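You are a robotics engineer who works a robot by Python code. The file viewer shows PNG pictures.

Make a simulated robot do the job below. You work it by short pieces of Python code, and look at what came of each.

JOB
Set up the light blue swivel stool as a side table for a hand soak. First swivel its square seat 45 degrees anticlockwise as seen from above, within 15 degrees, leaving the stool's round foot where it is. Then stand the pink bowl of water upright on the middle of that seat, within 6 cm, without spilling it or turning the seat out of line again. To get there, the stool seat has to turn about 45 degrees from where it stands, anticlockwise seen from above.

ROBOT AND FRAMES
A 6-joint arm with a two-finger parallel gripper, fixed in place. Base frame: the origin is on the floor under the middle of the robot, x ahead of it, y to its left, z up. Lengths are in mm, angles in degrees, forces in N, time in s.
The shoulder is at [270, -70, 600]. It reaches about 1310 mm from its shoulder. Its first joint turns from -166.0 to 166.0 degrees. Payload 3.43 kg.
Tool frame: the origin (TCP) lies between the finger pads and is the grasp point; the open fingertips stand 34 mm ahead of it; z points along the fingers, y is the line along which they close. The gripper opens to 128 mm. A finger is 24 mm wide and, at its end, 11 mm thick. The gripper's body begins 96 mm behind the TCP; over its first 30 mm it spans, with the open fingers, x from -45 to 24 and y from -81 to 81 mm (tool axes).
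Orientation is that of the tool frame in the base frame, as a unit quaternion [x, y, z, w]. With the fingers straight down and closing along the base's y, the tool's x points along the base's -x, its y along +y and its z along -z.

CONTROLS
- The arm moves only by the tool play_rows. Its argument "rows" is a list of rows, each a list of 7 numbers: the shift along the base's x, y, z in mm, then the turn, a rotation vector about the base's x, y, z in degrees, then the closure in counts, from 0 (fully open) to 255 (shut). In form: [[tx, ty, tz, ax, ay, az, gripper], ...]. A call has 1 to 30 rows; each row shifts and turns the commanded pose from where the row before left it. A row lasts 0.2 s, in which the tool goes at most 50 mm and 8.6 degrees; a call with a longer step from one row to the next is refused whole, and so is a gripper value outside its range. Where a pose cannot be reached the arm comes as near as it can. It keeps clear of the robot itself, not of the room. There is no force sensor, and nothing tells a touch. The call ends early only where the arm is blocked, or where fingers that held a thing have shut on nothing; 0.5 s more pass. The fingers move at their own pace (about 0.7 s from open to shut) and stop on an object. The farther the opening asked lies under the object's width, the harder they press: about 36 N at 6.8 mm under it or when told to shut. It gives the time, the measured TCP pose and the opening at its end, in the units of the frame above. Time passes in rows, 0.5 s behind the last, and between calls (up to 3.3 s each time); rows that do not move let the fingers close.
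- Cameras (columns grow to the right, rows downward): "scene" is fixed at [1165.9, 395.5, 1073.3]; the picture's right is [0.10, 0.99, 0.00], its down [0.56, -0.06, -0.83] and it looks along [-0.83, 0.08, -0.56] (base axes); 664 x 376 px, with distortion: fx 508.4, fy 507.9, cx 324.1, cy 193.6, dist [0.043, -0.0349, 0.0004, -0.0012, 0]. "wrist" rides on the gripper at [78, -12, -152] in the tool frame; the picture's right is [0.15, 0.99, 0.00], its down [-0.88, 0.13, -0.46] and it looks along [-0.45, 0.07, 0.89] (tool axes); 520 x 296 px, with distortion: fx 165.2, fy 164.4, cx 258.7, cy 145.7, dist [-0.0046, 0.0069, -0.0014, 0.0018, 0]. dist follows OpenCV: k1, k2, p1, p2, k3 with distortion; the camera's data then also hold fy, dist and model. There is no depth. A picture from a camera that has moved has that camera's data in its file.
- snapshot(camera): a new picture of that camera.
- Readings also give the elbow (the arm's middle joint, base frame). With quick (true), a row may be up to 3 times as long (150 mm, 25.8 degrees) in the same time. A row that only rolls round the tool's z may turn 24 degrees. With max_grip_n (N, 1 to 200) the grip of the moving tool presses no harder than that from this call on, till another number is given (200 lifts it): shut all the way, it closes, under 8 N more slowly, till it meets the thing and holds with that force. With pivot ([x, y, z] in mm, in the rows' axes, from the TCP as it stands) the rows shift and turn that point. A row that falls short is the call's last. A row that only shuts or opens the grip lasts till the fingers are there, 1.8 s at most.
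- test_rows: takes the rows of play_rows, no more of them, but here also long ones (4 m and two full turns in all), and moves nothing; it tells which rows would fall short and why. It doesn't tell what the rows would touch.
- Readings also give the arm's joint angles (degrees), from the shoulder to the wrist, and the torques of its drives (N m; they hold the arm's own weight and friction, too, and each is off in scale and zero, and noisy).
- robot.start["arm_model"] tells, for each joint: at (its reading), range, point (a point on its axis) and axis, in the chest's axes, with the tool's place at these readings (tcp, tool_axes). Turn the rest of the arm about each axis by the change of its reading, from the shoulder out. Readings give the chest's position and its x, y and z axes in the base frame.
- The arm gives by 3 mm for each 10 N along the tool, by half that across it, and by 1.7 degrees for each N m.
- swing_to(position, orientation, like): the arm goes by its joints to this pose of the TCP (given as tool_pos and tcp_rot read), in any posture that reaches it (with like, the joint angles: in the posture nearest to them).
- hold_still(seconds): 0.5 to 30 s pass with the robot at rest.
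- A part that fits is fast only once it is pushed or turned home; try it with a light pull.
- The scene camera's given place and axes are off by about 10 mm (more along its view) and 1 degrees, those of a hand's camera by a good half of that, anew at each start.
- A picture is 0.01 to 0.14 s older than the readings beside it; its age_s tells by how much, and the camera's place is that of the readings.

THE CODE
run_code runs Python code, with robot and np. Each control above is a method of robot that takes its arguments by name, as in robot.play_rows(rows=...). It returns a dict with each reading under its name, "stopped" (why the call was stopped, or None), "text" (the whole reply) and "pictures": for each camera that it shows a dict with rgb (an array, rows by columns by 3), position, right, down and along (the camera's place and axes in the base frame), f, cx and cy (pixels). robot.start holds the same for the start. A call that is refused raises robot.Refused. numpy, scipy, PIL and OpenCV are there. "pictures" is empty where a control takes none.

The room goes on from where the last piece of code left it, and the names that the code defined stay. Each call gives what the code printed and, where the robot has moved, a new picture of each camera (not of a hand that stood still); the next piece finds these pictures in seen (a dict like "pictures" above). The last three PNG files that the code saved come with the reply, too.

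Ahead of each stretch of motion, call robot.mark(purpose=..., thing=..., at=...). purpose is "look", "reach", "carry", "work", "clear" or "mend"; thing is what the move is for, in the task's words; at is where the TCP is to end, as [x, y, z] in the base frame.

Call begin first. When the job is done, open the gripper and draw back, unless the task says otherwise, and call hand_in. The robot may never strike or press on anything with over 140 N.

Request:
begin()

```text
The code runs in /workdir/runs/start0.
time_s: 0.0
tool_pos: [349.2, 619.0, 757.0]
tcp_rot: [0.0, 1.0, -0.001, -0.001]
opening: 128.0
joint angles: [-83.5, 17.8, 0.0, 91.7, 0.0, 70.5, 83.5]
joint torques: [0.48, -35.93, -3.13, -14.82, -0.12, 0.17, -0.07]
elbow: [293.5, 146.9, 1131.2]
chest position: [270.4, 0.7, 598.2]
chest axes: [[1.0, 0.0, -0.0012], [0.0, 1.0, -0.0013], [0.0012, 0.0013, 1.0]]
at 0 s; pictures: scene, wrist
```

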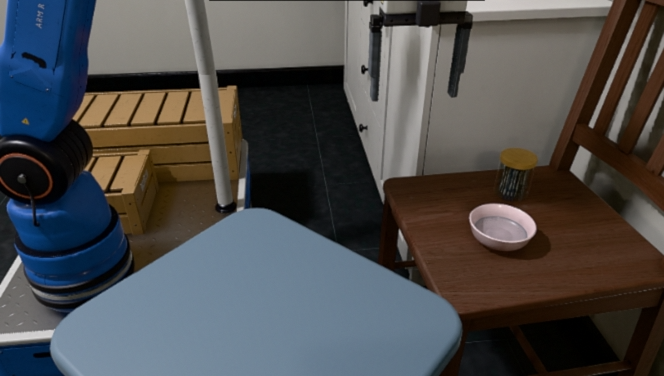

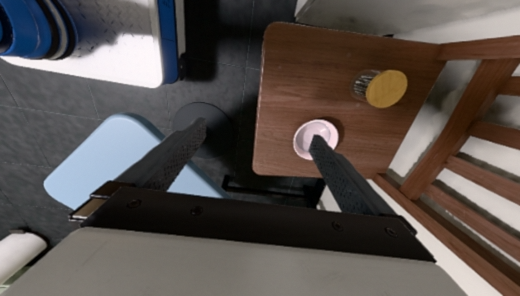

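```python
import numpy as np, cv2
from PIL import Image
s=robot.start
for k,v in s.items():
    if k!='pictures': print(k, v)
for c,p in s['pictures'].items():
    print(c,{k:v for k,v in p.items() if k!='rgb'})
    im=Image.fromarray(p['rgb']); im=im.resize((im.width*3,im.height*3),Image.BICUBIC); im.save(c+'_0.png')
print([m for m in dir(robot) if not m.startswith('_')])
```

```text
stopped None
text time_s: 0.0
tool_pos: [349.2, 619.0, 757.0]
tcp_rot: [0.0, 1.0, -0.001, -0.001]
opening: 128.0
joint angles: [-83.5, 17.8, 0.0, 91.7, 0.0, 70.5, 83.5]
joint torques: [0.48, -35.93, -3.13, -14.82, -0.12, 0.17, -0.07]
elbow: [293.5, 146.9, 1131.2]
chest position: [270.4, 0.7, 598.2]
chest axes: [[1.0, 0.0, -0.0012], [0.0, 1.0, -0.0013], [0.0012, 0.0013, 1.0]]
time_s 0.0
tool_pos [349.2, 619.0, 757.0]
tcp_rot [0.0, 1.0, -0.001, -0.001]
opening 128.0
joint angles [-83.5, 17.8, 0.0, 91.7, 0.0, 70.5, 83.5]
joint torques [0.48, -35.93, -3.13, -14.82, -0.12, 0.17, -0.07]
elbow [293.5, 146.9, 1131.2]
chest position [270.4, 0.7, 598.2]
chest axes [[1.0, 0.0, -0.0012], [0.0, 1.0, -0.0013], [0.0012, 0.0013, 1.0]]
arm_model {'at': [-83.49, 17.83, 0.0, 91.68, 0.01, 70.47, 83.46], 'range': [[-164.0, 164.0], [-84.0, 118.0], [0.0, 0.0], [2.0, 147.0], [-164.0, 164.0], [-115.0, 115.0], [-172.0, 172.0]], 'point': [[-0.5, -70.6, -163.6], [-0.7, -70.8, 1.4], [5.0, -18.8, 165.0], [23.4, 145.1, 532.9], [41.8, 306.1, 523.3], [77.3, 616.8, 413.0], [77.4, 616.9, 343.0]], 'axis': [[0.0012, 0.0013, -1.0], [-0.9936, 0.1134, -0.001], [0.0, 0.0, 0.0], [-0.9936, 0.1134, -0.001], [0.1073, 0.9369, -0.3327], [-0.9935, 0.1134, -0.0009], [0.0011, 0.0017, -1.0]], 'slides': [False, False, False, False, False, False, False], 'tcp': [77.6, 617.2, 162.0], 'tool_axes': [[-1.0, -0.0004, -0.0011], [-0.0004, 1.0, 0.0017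], [0.0011, 0.0017, -1.0]]}
scene {'position': array([1165.9,  395.5, 1073.3]), 'right': array([0.0996, 0.995 , 0.    ]), 'down': array([ 0.5562, -0.0557, -0.8292]), 'along': array([-0.8251,  0.0826, -0.559 ]), 'f': 508.4, 'cx': 324.1, 'cy': 193.6, 'fy': 507.9, 'dist': array([ 0.043 , -0.0349,  0.0004, -0.0012,  0.    ]), 'model': 'radial', 'age_s': 0.074}
wrist {'position': array([271.9, 607.7, 910.9]), 'right': array([-0.146 ,  0.9893, -0.0016]), 'down': array([0.8818, 0.1309, 0.4532]), 'along': array([ 0.4485,  0.0647, -0.8915]), 'f': 165.2, 'cx': 258.7, 'cy': 145.7, 'fy': 164.4, 'dist': array([-0.0046,  0.0069, -0.0014,  0.0018,  0.    ]), 'model': 'radial', 'age_s': 0.024}
['Refused', 'start']
at 0 s; pictures: scene_0.png, wrist_0.png
```

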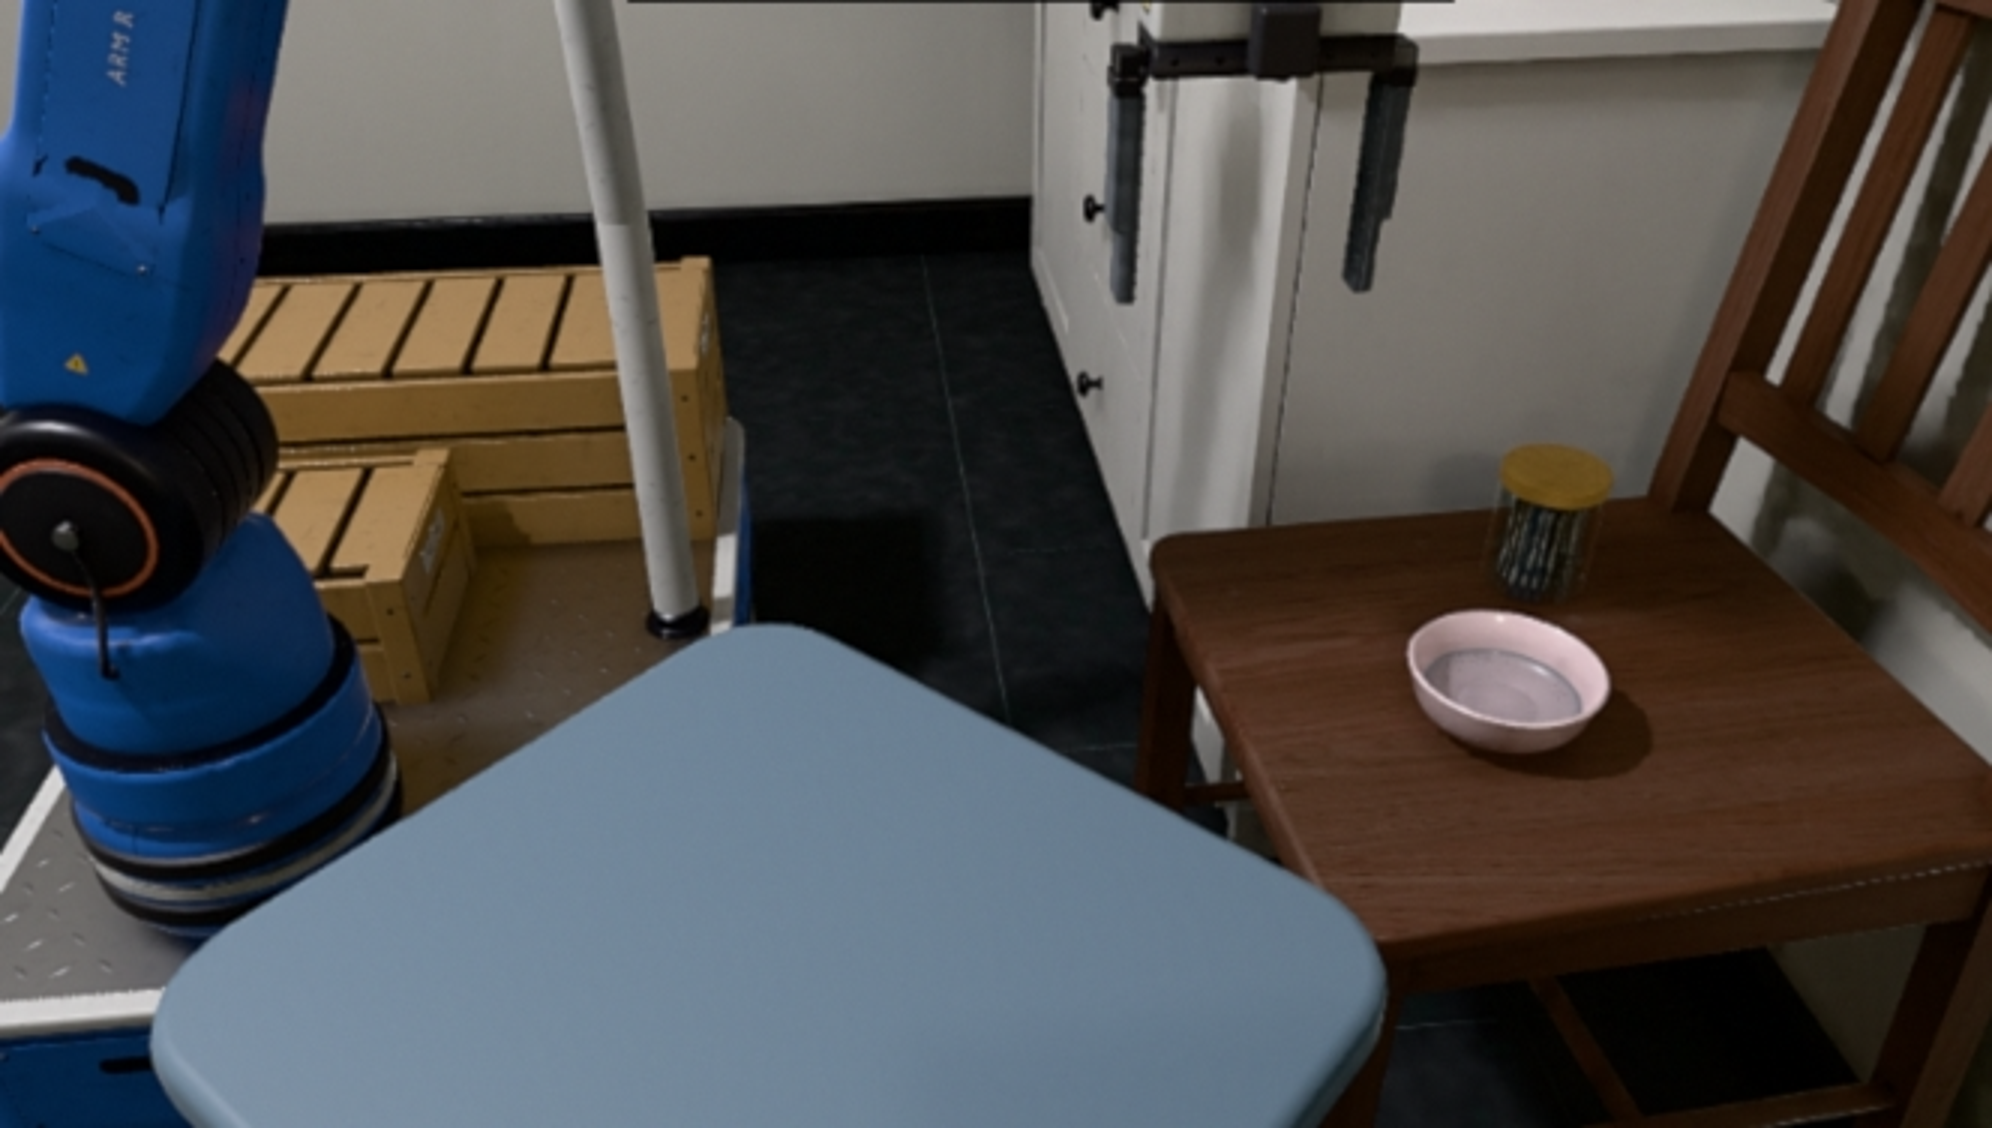

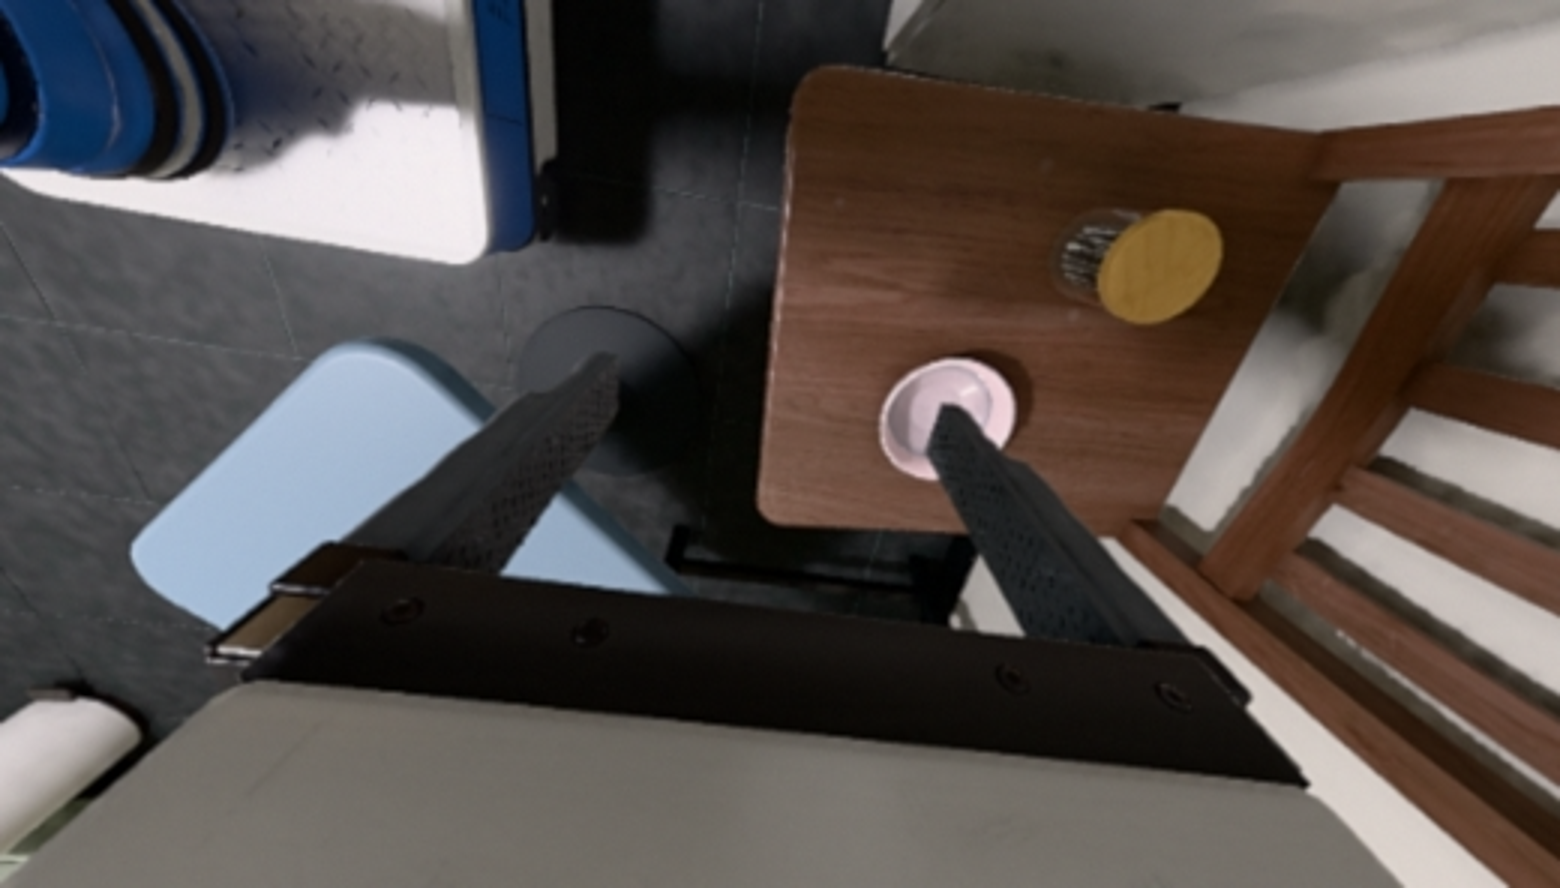

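```python
from scipy.spatial.transform import Rotation as Rot
from scipy.optimize import least_squares
def KD(p):
    return np.array([[p['f'],0,p['cx']],[0,p['fy'],p['cy']],[0,0,1.]]), np.array(p['dist'],float)
def Rm(p):
    R=np.array([p['right'],p['down'],p['along']],float)
    u,_,vt=np.linalg.svd(R); return u@vt
def rays(p,uv):
    K,D=KD(p); uv=np.array(uv,float).reshape(-1,1,2)
    n=cv2.undistortPoints(uv,K,D).reshape(-1,2)
    d=np.c_[n,np.ones(len(n))]@Rm(p)
    return d/np.linalg.norm(d,axis=1)[:,None]
def onz(p,uv,z):
    d=rays(p,uv); o=np.array(p['position'])
    return o+d*((z-o[2])/d[:,2])[:,None]
def proj(p,X):
    K,D=KD(p); X=np.array(X,float).reshape(-1,3)
    c=(X-p['position'])@Rm(p).T
    uv,_=cv2.projectPoints(c,np.zeros(3),np.zeros(3),K,D)
    return uv.reshape(-1,2)
def tri(obs):
    A=np.zeros((3,3));b=np.zeros(3);L=[]
    for p,uv in obs:
        d=rays(p,[uv])[0];o=np.array(p['position']);M=np.eye(3)-np.outer(d,d);A+=M;b+=M@o;L.append((M,o))
    X=np.linalg.solve(A,b)
    return X.round(1),[round(np.linalg.norm(M@(X-o)),1) for M,o in L]
S0=s['pictures']['scene'];W0=s['pictures']['wrist']
np.set_printoptions(suppress=True,precision=2,linewidth=150)
def q(x,y): return ((x+.5)/3-.5,(y+.5)/3-.5)
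print('bowl',tri([(S0,q(1508,668)),(W0,q(948,418))]))
print('lid',tri([(S0,q(1556,470)),(W0,q(1165,266))]))
print('chair corner',tri([(S0,q(1160,540)),(W0,q(808,75))]))
print('seat back corner',tri([(S0,q(775,625)),(W0,q(355,345))]))
print('seat left corner',tri([(S0,q(155,1030)),(W0,q(133,555))]))
print('foot',onz(W0,[q(605,308),q(517,380),q(698,390),q(620,476)],15))
print('tips',proj(S0,[[349.2,619-69,723],[349.2,619+69,723]])*3)
def crop(p,box,sc,name,gamma=1):
    x0,y0,x1,y1=box
    a=(255*(p['rgb'][y0:y1,x0:x1]/255.)**gamma).astype(np.uint8)
    Image.fromarray(a).resize(((x1-x0)*sc,(y1-y0)*sc),Image.BICUBIC).save(name)
crop(W0,(30,90,260,220),7,'a.png',0.6)
crop(S0,(450,135,570,270),8,'b.png',0.8)
```

```text
bowl (array([440.4, 798. , 492.4]), [np.float64(5.9), np.float64(5.9)])
lid (array([282.5, 889.7, 540.1]), [np.float64(2.6), np.float64(2.6)])
chair corner (array([195.4, 627.5, 446.5]), [np.float64(9.0), np.float64(9.0)])
seat back corner (array([420.9, 338.3, 558.7]), [np.float64(17.6), np.float64(17.6)])
seat left corner (array([670.3,  69.3, 537. ]), [np.float64(16.5), np.float64(16.5)])
foot [[508.35 329.22  15.  ]
 [672.09 160.08  15.  ]
 [641.45 506.11  15.  ]
 [861.07 357.    15.  ]]
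tips [[1097.51  282.71]
 [1331.05  272.95]]
at 0 s; pictures: a.png, b.png
```

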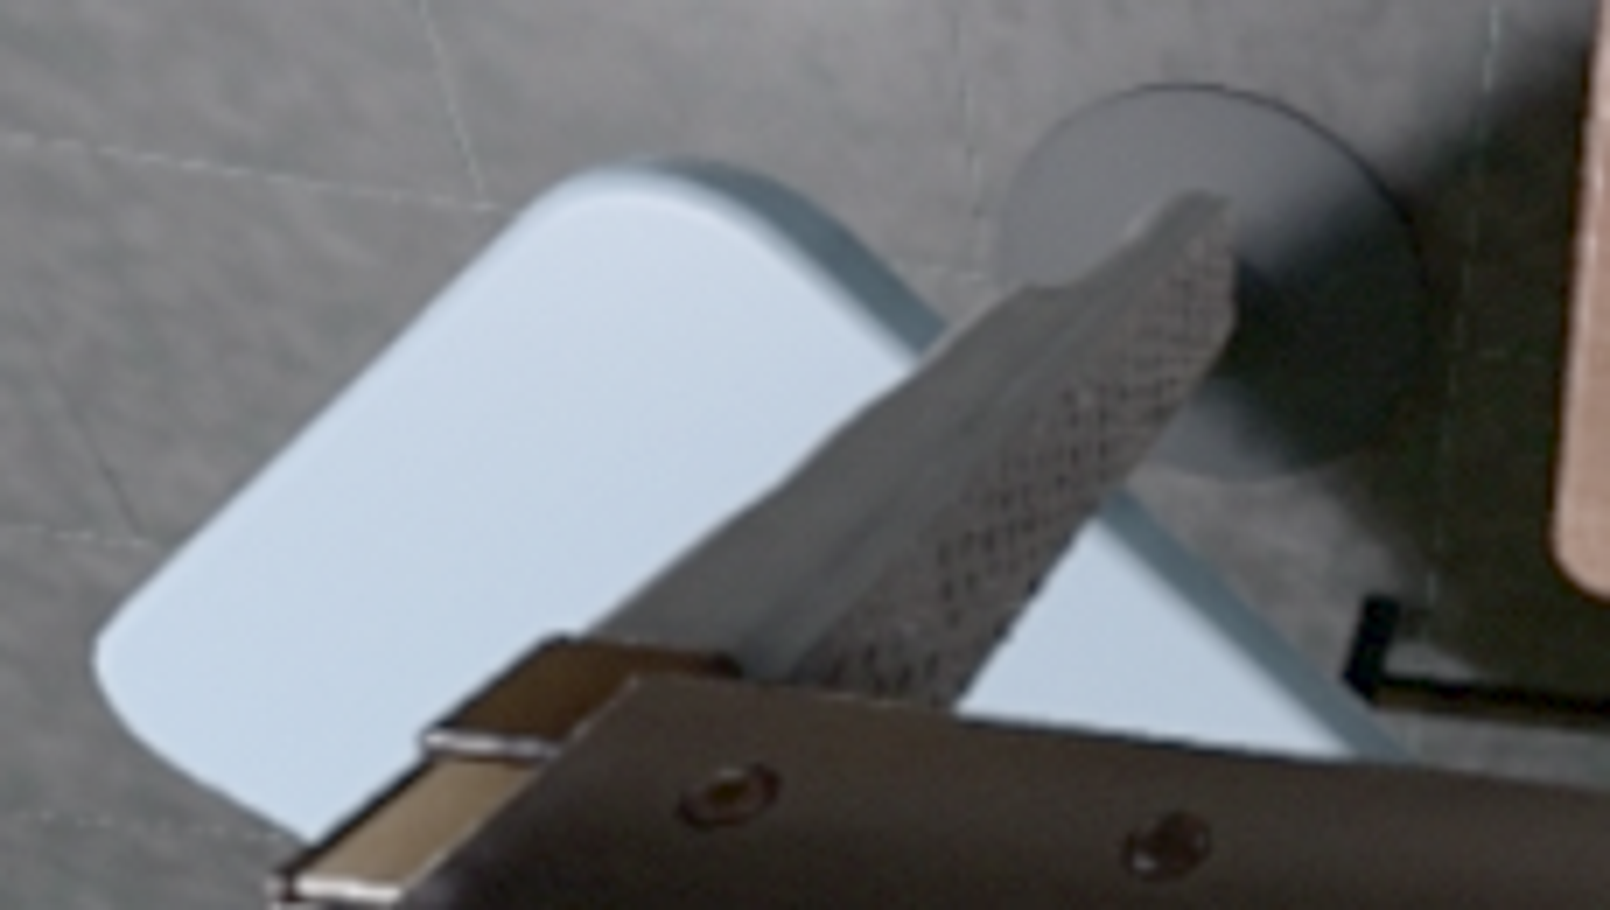

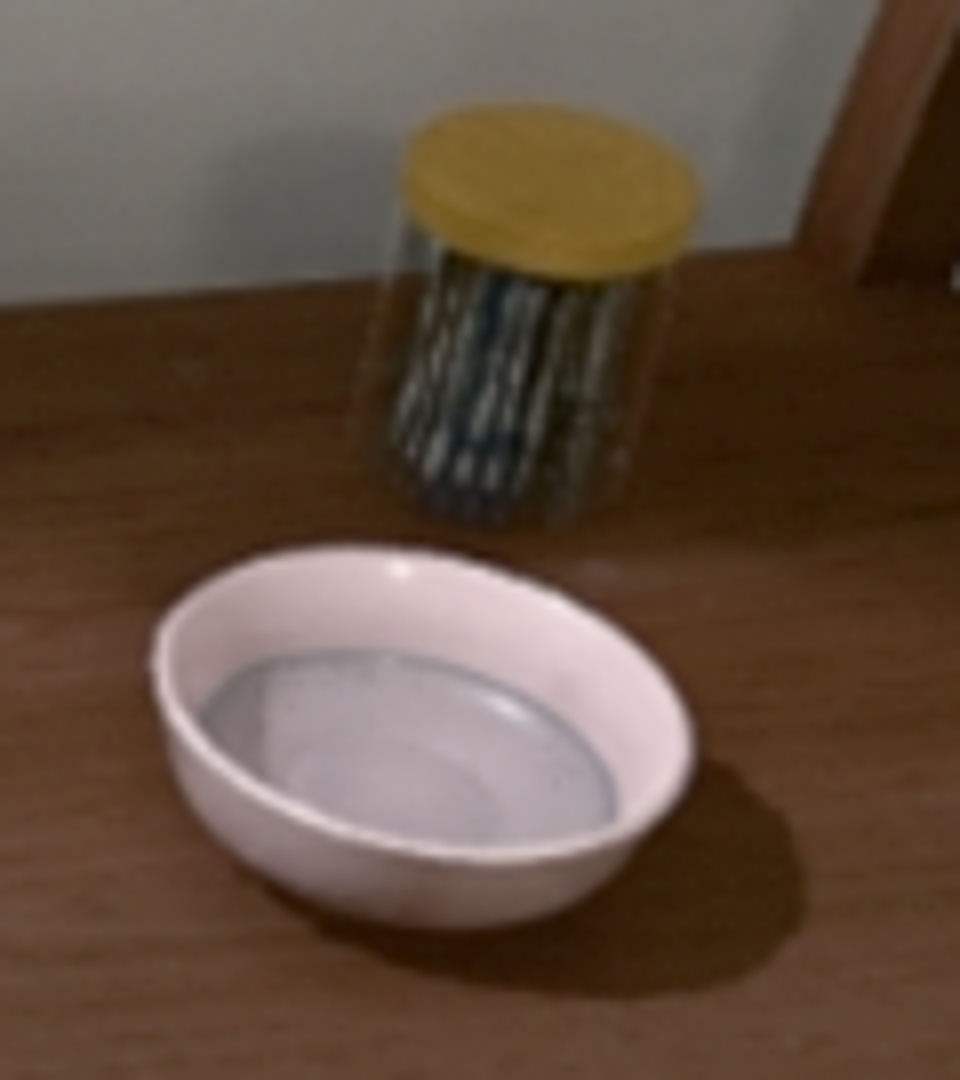

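```python
crop(S0,(355,0,490,110),10,'a.png',0.7)
crop(W0,(170,100,360,190),8,'b.png',0.7)
crop(W0,(280,55,420,170),10,'c.png',1.0)
```

```text
at 0 s; pictures: a.png, b.png, c.png
```

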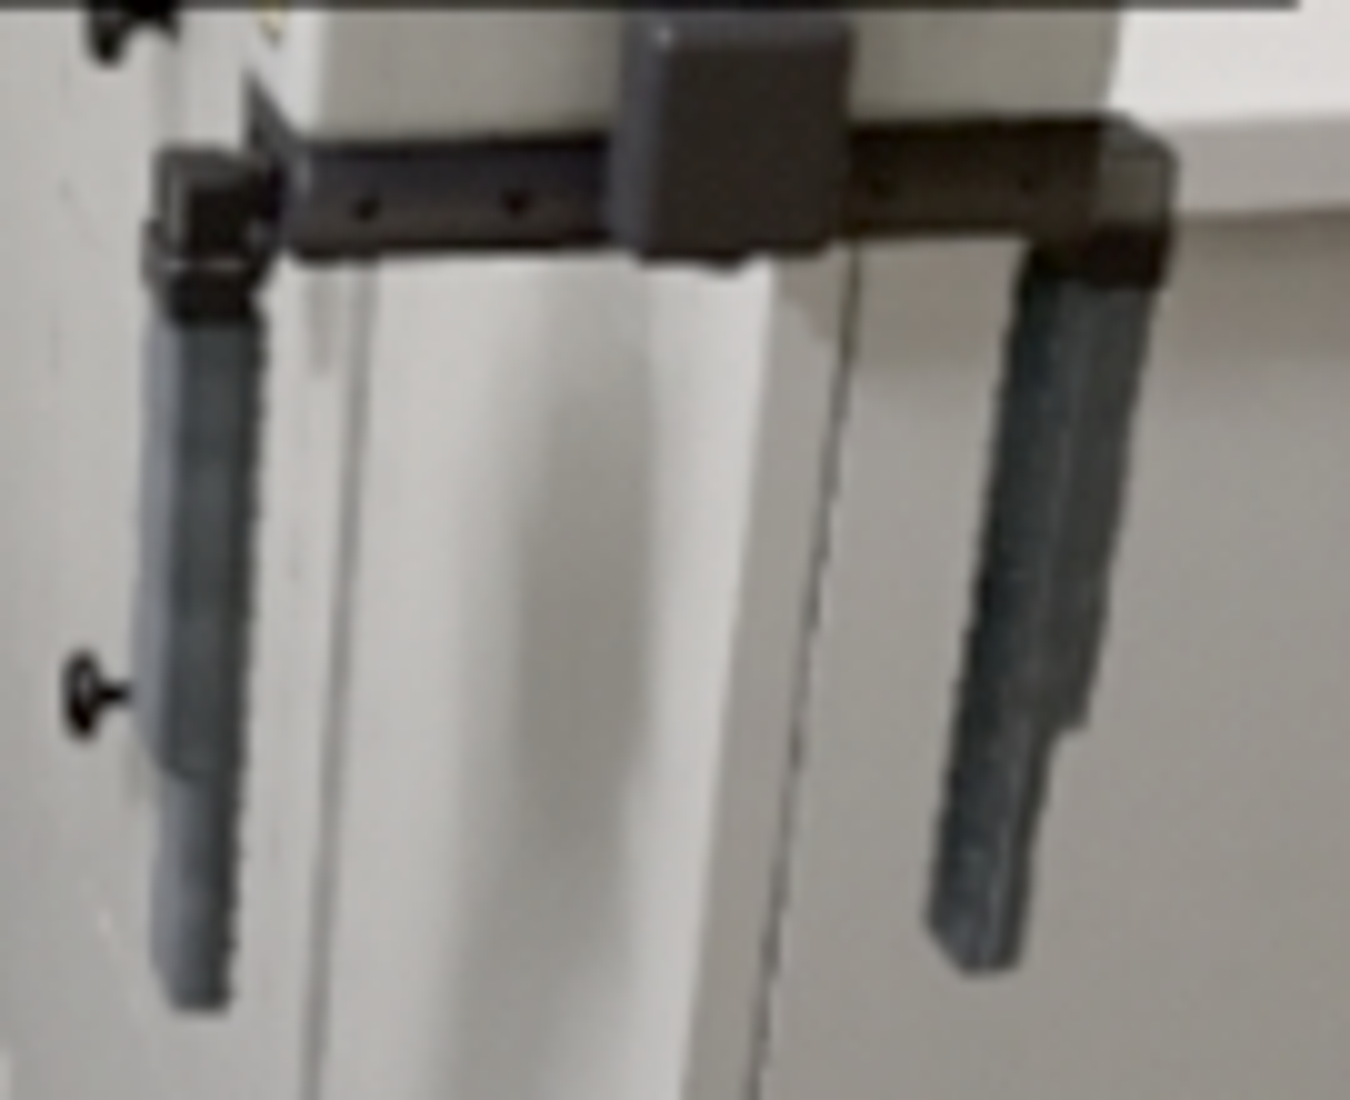

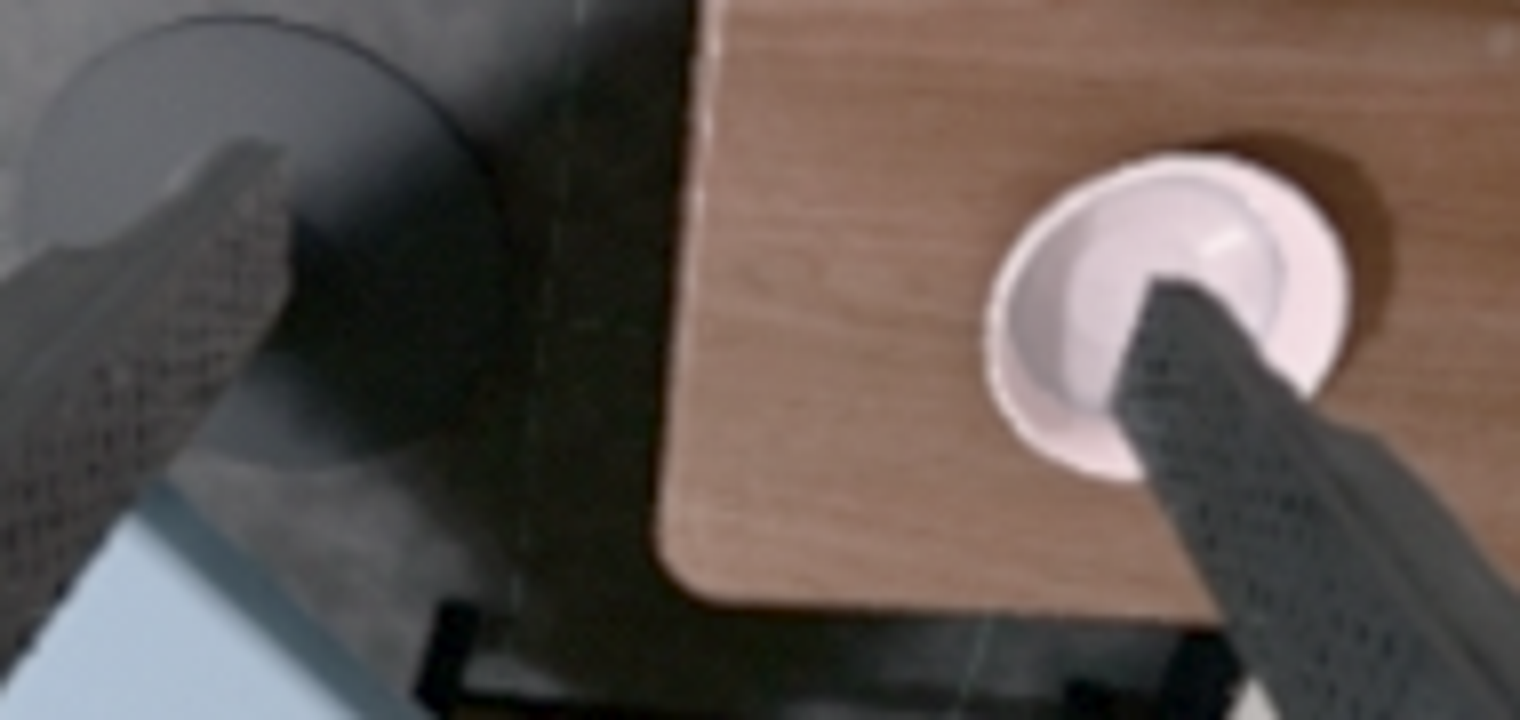

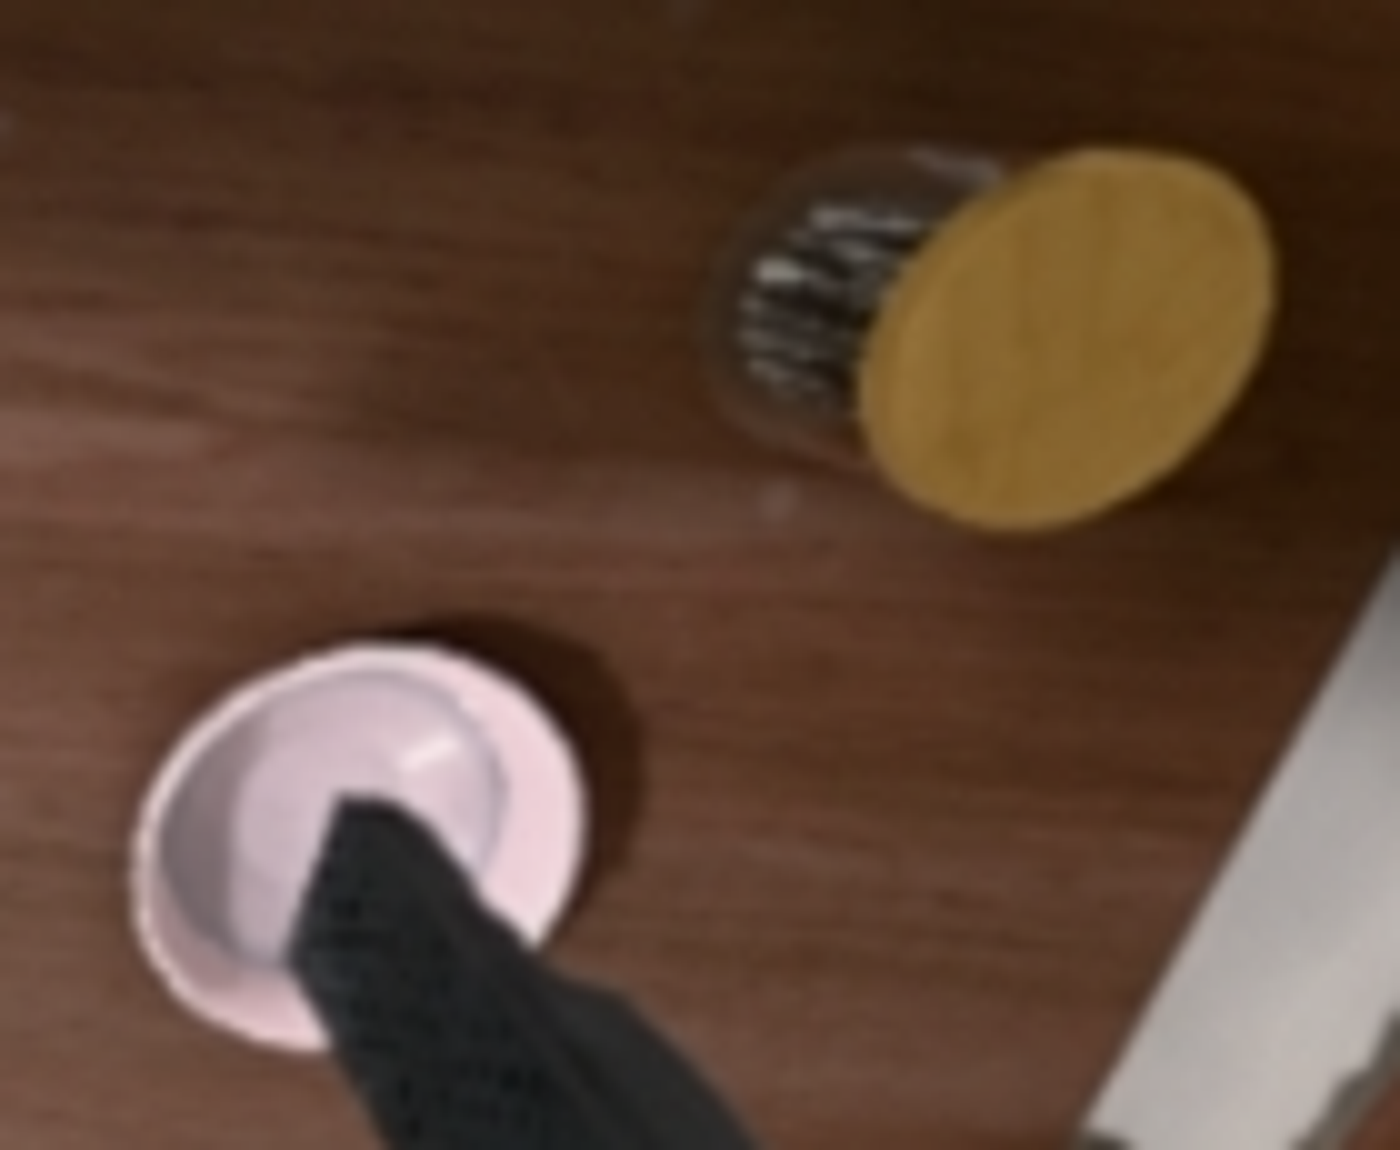

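```python
from scipy.ndimage import map_coordinates, gaussian_filter
from scipy.spatial import ConvexHull
def cq(box,sc,pts): return (np.array(pts,float)+.5)/sc-.5+np.array(box[:2])
def dens(P,step=3):
    P=np.array(P,float);d=np.r_[0,np.cumsum(np.linalg.norm(np.diff(P,axis=0),axis=1))]
    t=np.arange(0,d[-1],step);return np.c_[np.interp(t,d,P[:,0]),np.interp(t,d,P[:,1])]
def snap(p,P,w=2.0,ch=None):
    P=np.array(P,float);T=np.gradient(P,axis=0);T/=np.linalg.norm(T,axis=1)[:,None];N=np.c_[-T[:,1],T[:,0]]
    img=p['rgb'].astype(float);ts=np.arange(-w-1,w+1.01,.1);out=[]
    for a,n in zip(P,N):
        xy=a+ts[:,None]*n
        v=np.array([map_coordinates(img[...,c],[xy[:,1],xy[:,0]],order=1,mode='nearest') for c in range(3)])
        if ch is not None: v=(np.array(ch)@v)[None]
        g=np.linalg.norm(gaussian_filter(v,(0,6),order=(0,1),mode='nearest'),axis=0);g[np.abs(ts)>w]=0
        out.append(xy[g.argmax()])
    return np.array(out)
Z=(0,0)
seatS=[snap(S0,dens(cq(Z,3,[(190,1120),(165,1085),(151,1045),(158,1005),(180,968),(215,935),(450,790),(690,648),(730,628),(770,623),(810,630),(850,650),(1080,765),(1310,882),(1350,910),(1378,950),(1388,1000),(1372,1050),(1325,1120)]),6))]
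bx=(30,90)
seatW=[snap(W0,dens(cq(bx,7,[(295,830),(200,778),(130,728),(95,670),(105,630),(300,435),(520,215),(580,172),(650,155),(720,162),(790,185),(850,235),(935,318)]),3),ch=[-1,0,1.3]),snap(W0,dens(cq(bx,7,[(1135,505),(1330,690)]),3),ch=[-1,0,1.3])]
bx=(450,135)
rimS=snap(S0,dens(cq(bx,8,[(152,670),(165,620),(215,575),(290,548),(370,541),(460,555),(550,590),(630,640),(680,700),(697,750)]),3),1.5)
lidS=snap(S0,dens(cq(bx,8,[(402,180),(415,135),(460,108),(530,101),(600,112),(665,145),(700,190),(695,235),(660,268),(590,278),(510,268),(440,238),(405,200)]),3),1.5,ch=[1,.5,-1.5])
bx=(280,55)
rimW=snap(W0,dens(cq(bx,10,[(310,1052),(240,1040),(170,990),(132,900),(140,810),(190,730),(280,665),(380,642),(470,660),(545,715),(585,800),(575,880),(545,935)]),3),1.5)
lidW=snap(W0,dens(cq(bx,10,[(860,390),(885,300),(950,215),(1040,163),(1130,148),(1220,175),(1272,260),(1260,360),(1200,450),(1110,515),(1010,532),(920,505),(870,450)]),3),1.5,ch=[1,.5,-1.5])
footW=snap(W0,dens(cq((170,100),8,[(70,90),(130,38),(230,16),(330,35),(420,95),(480,170),(505,250)]),3),0.3)
def pose(r): return np.array(r['tool_pos'],float),Rot.from_quat(r['tcp_rot'])
P0,R0=pose(s)
def adj(p,c):
    # c: rot (deg, camera axes), shift (mm, camera axes)
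    R=Rm(p);R2=Rot.from_rotvec(np.radians(c[:3])).as_matrix()@R
    o=dict(p);o['right'],o['down'],o['along']=R2;o['position']=np.array(p['position'])+c[3:]@R;return o
def hulld(uv,P):
    e=ConvexHull(uv).equations
    return (P@e[:,:2].T+e[:,2]).max(1)
th=np.linspace(0,2*np.pi,90,endpoint=False)
def circ(x,y,z,r): return np.c_[x+r*np.cos(th),y+r*np.sin(th),np.full(len(th),z)]
def rsq(h,rc):
    o=[]
    for k in range(4):
        a=np.radians(90*k+np.linspace(0,90,12));m=np.radians(90*k+45)
        o.append(np.c_[(h-rc)*2**.5*np.cos(m)+rc*np.cos(a),(h-rc)*2**.5*np.sin(m)+rc*np.sin(a)])
    return np.vstack(o)
def seatpts(x,y,z,yaw,h,rc,t,re):
    o=[]
    for a in np.radians(np.linspace(0,90,6)):
        i=re*(1-np.cos(a));dz=re*(1-np.sin(a));xy=rsq(h-i,rc-i)
        o+=[np.c_[xy,np.full(len(xy),z-dz)],np.c_[xy,np.full(len(xy),z-t+dz)]]
    return Rot.from_euler('z',yaw,degrees=True).apply(np.vstack(o))+[x,y,0]
tipsS=[([-12,-64,34],(228,1010)),([-12,-75,34],(175,1012)),([-12,64,34],(965,975)),([-12,75,34],(1018,970)),([12,64,34],(925,925))]
tipsW=[([12,-64,34],(288,145)),([-12,-64,34],(293,290)),([12,64,34],(1152,275)),([-12,64,34],(1110,405))]
print(proj(W0,P0+R0.apply([t for t,_ in tipsW])),cq((170,100),8,[u for _,u in tipsW]))
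def res(x):
    cs,cw=x[:6],x[6:12];S=adj(S0,cs);W=adj(W0,cw);st=x[12:20];bw=x[20:24];ld=x[24:29];r=[]
    r+=[cs/[.7,.7,.7,6,6,10],cw/[.4,.4,.4,4,4,5]]
    sp=seatpts(*st)
    r+=[hulld(proj(S,sp),np.vstack(seatS))/.7,hulld(proj(W,sp),np.vstack(seatW))/.7]
    r+=[hulld(proj(S,circ(*bw)),rimS)/.7,hulld(proj(W,circ(*bw)),rimW)/.7]
    lp=np.vstack([circ(*ld[:4]),circ(ld[0],ld[1],ld[2]-ld[4],ld[3])])
    r+=[hulld(proj(S,lp),lidS)/.8,hulld(proj(W,lp),lidW)/.8]
    r+=[hulld(proj(W,circ(st[0],st[1],8,x[29])),footW)/1.5]
    r+=[(proj(S,P0+R0.apply([t for t,_ in tipsS]))-cq((355,0),10,[u for _,u in tipsS])).ravel()/.8]
    r+=[(proj(W,P0+R0.apply([t for t,_ in tipsW]))-cq((170,100),8,[u for _,u in tipsW])).ravel()/.8]
    r+=[[(st[7]-10)/5]]
    return np.concatenate(r)
x0=np.r_[np.zeros(12),670,335,550,45,200,50,40,10,440,798,492,60,282,890,540,40,10,170]
f=least_squares(res,x0,loss='soft_l1');x=f.x
sd=np.sqrt(np.diag(np.linalg.inv(f.jac.T@f.jac)))
for n,a,b in [('cs',0,6),('cw',6,12),('seat',12,20),('bowl',20,24),('lid',24,29),('foot',29,30)]: print(n,x[a:b],sd[a:b])
print(np.std(f.fun),f.fun[-19:])
def overlay(p,sets,name,sc=3,box=None,pts=None,gamma=1):
    box=box or (0,0,p['rgb'].shape[1],p['rgb'].shape[0])
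    a=(255*(p['rgb'][box[1]:box[3],box[0]:box[2]]/255.)**gamma).astype(np.uint8)
    im=cv2.resize(a,None,fx=sc,fy=sc,interpolation=cv2.INTER_CUBIC)
    for X in sets:
        for u in (proj(p,X)-box[:2]+.5)*sc-.5:
            if np.all(np.abs(u)<1e4): cv2.circle(im,tuple(int(round(v)) for v in u),1,(255,0,0),-1)
    if pts is not None:
        for u in (np.array(pts)-box[:2]+.5)*sc-.5: cv2.circle(im,tuple(int(round(v)) for v in u),2,(0,255,0),-1)
    Image.fromarray(im).save(name)
overlay(adj(S0,x[:6]),[seatpts(*x[12:20]),circ(*x[20:24])],'a.png',pts=np.vstack(seatS+[rimS,lidS]))
overlay(adj(W0,x[6:12]),[seatpts(*x[12:20]),circ(*x[20:24]),circ(x[12],x[13],8,x[29])],'b.png',pts=np.vstack(seatW+[rimW,lidW]))
```

```text
[[206.28 116.38]
 [206.23 134.95]
 [312.19 131.13]
 [306.72 148.25]] [[205.56 117.69]
 [206.19 135.81]
 [313.56 133.94]
 [308.31 150.19]]
cs [  0.45  -0.74   1.21 -22.92  -9.27   5.1 ] [ 0.19  0.63  0.49 10.51  3.87  8.54]
cw [ 1.76 -1.12  1.58 -1.92 -7.58 -1.22] [0.36 0.44 0.62 1.67 1.65 2.28]
seat [703.48 341.6  557.78  45.88 214.3   71.41  17.62  10.83] [5.12 5.24 3.98 0.74 2.2  1.7  5.74 3.53]
bowl [438.52 792.81 505.62  61.  ] [2.53 3.17 2.55 0.71]
lid [279.3  878.83 552.5   36.71  10.65] [3.6  3.62 2.33 0.54 1.08]
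foot [168.08] [5.29]
4.543768905466514 [ 2.04 -2.07  0.71 -2.18  1.25  0.66  2.38  1.14  1.09 -0.09 -0.49 -1.86 -1.87 -1.59 -4.14 -0.16 -5.14  0.09  0.17]
at 0 s; pictures: a.png, b.png
```

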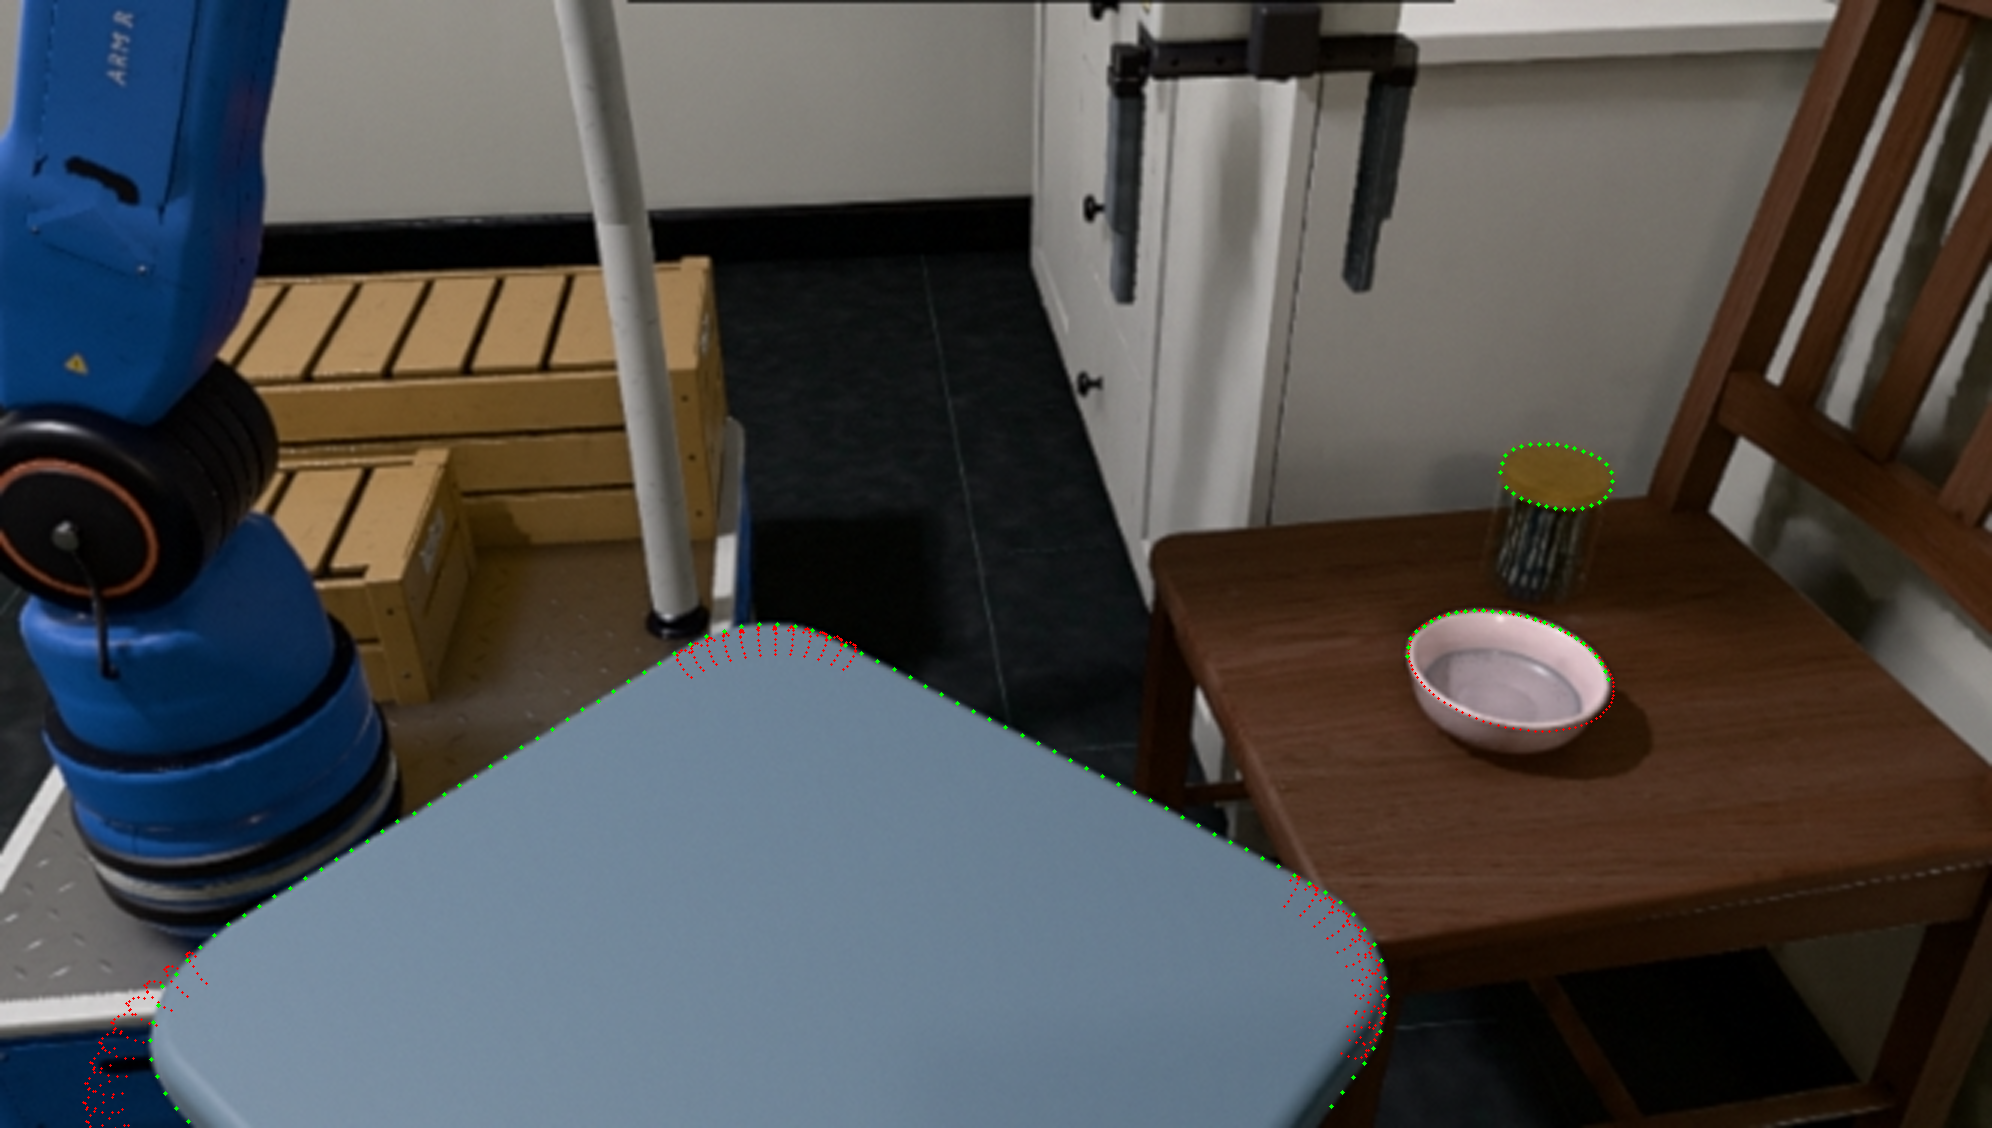

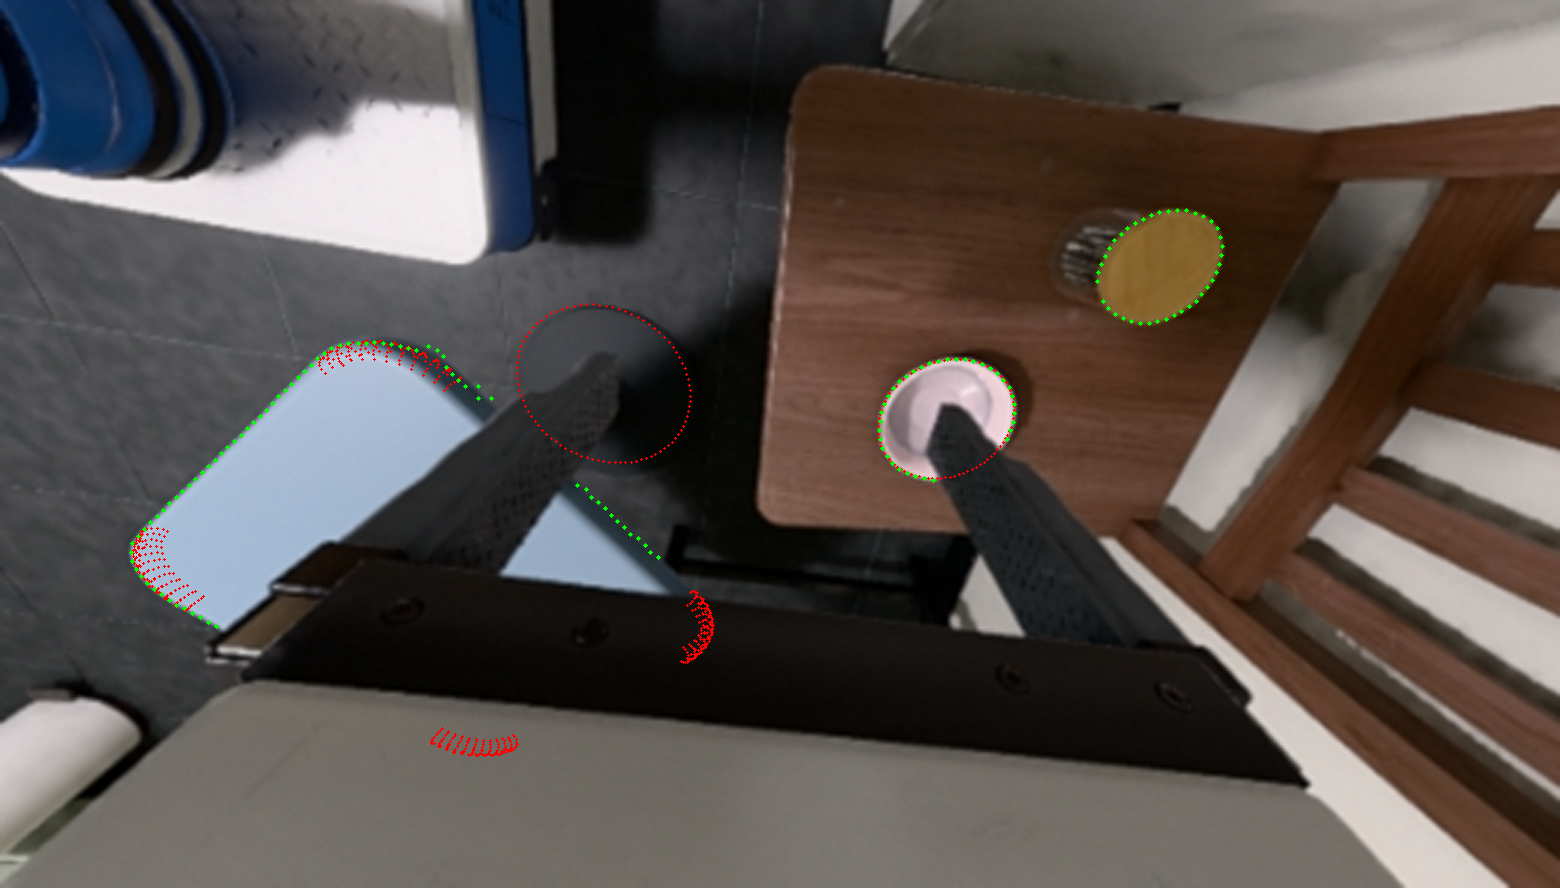

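```python
def rsq(hx,hy,rc):
    o=[]
    for k,(sx,sy) in enumerate([(1,1),(-1,1),(-1,-1),(1,-1)]):
        a=np.radians(90*k+np.linspace(0,90,12))
        o.append(np.c_[(hx-rc)*sx+rc*np.cos(a),(hy-rc)*sy+rc*np.sin(a)])
    return np.vstack(o)
def seatpts(x,y,z,yaw,hx,hy,rc,t,re):
    o=[]
    for a in np.radians(np.linspace(0,90,6)):
        i=re*(1-np.cos(a));dz=re*(1-np.sin(a));xy=rsq(hx-i,hy-i,rc-i)
        o+=[np.c_[xy,np.full(len(xy),z-dz)],np.c_[xy,np.full(len(xy),z-t+dz)]]
    return Rot.from_euler('z',yaw,degrees=True).apply(np.vstack(o))+[x,y,0]
bx=(30,90)
seatW=[snap(W0,dens(cq(bx,7,[(295,830),(200,778),(130,728),(95,670),(105,630),(300,435),(520,215),(580,172)]),3)),dens(cq(bx,7,[(650,155),(720,162),(790,187),(850,237),(935,318)]),3),dens(cq(bx,7,[(1135,505),(1330,690)]),3)]
def res(x):
    cs,cw=x[:6],x[6:12];S=adj(S0,cs);W=adj(W0,cw);st=x[12:21];bw=x[21:25];ld=x[25:30];r=[]
    r+=[cs/[.7,.7,.7,6,6,10],cw/[.4,.4,.4,4,4,5]]
    sp=seatpts(*st)
    r+=[hulld(proj(S,sp),np.vstack(seatS))/.7,hulld(proj(W,sp),np.vstack(seatW))/.7]
    r+=[hulld(proj(S,circ(*bw)),rimS)/.7,hulld(proj(W,circ(*bw)),rimW)/.7]
    lp=np.vstack([circ(*ld[:4]),circ(ld[0],ld[1],ld[2]-ld[4],ld[3])])
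    r+=[hulld(proj(S,lp),lidS)/.8,hulld(proj(W,lp),lidW)/.8]
    r+=[hulld(proj(W,circ(st[0],st[1],8,x[30])),footW)/1.5]
    r+=[(proj(S,P0+R0.apply([t for t,_ in tipsS]))-cq((355,0),10,[u for _,u in tipsS])).ravel()/.8]
    r+=[(proj(W,P0+R0.apply([t for t,_ in tipsW]))-cq((170,100),8,[u for _,u in tipsW])).ravel()/.8]
    r+=[[(st[8]-10)/5]]
    return np.concatenate(r)
x0=np.r_[np.zeros(12),670,335,550,45,200,200,50,40,10,440,798,492,60,282,890,540,40,10,170]
f=least_squares(res,x0,loss='soft_l1');x=f.x
sd=np.sqrt(np.diag(np.linalg.inv(f.jac.T@f.jac)))
for n,a,b in [('cs',0,6),('cw',6,12),('seat',12,21),('bowl',21,25),('lid',25,30),('foot',30,31)]: print(n,x[a:b],sd[a:b])
print(np.std(f.fun),f.fun[-19:])
overlay(adj(S0,x[:6]),[seatpts(*x[12:21]),circ(*x[21:25])],'a.png',pts=np.vstack(seatS+[rimS,lidS]))
overlay(adj(W0,x[6:12]),[seatpts(*x[12:21]),circ(*x[21:25]),circ(x[12],x[13],8,x[30])],'b.png',pts=np.vstack(seatW+[rimW,lidW]))
```

```text
cs [-0.07  0.44 -0.49 -9.88 -5.19 -6.27] [0.13 0.4  0.23 6.46 2.47 6.52]
cw [ 0.31  0.06  0.67 -0.03 -3.33  2.94] [0.25 0.22 0.33 0.98 1.07 1.29]
seat [691.96 338.92 564.05  44.7  219.03 199.11  60.81  37.16  13.51] [3.38 2.86 2.75 0.36 1.7  1.5  1.32 4.53 3.67]
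bowl [438.04 785.12 499.67  60.42] [1.62 1.45 1.86 0.5 ]
lid [282.41 874.62 547.24  36.54  10.55] [2.   1.89 1.77 0.43 1.02]
foot [175.18] [3.44]
0.3480855762264135 [ 1.27  0.05  0.02  0.19 -0.13 -0.21  0.97  0.01 -0.24 -0.68  0.5  -0.54 -0.53  0.22 -0.26 -0.68 -0.98  0.47  0.7 ]
at 0 s; pictures: a.png, b.png
```

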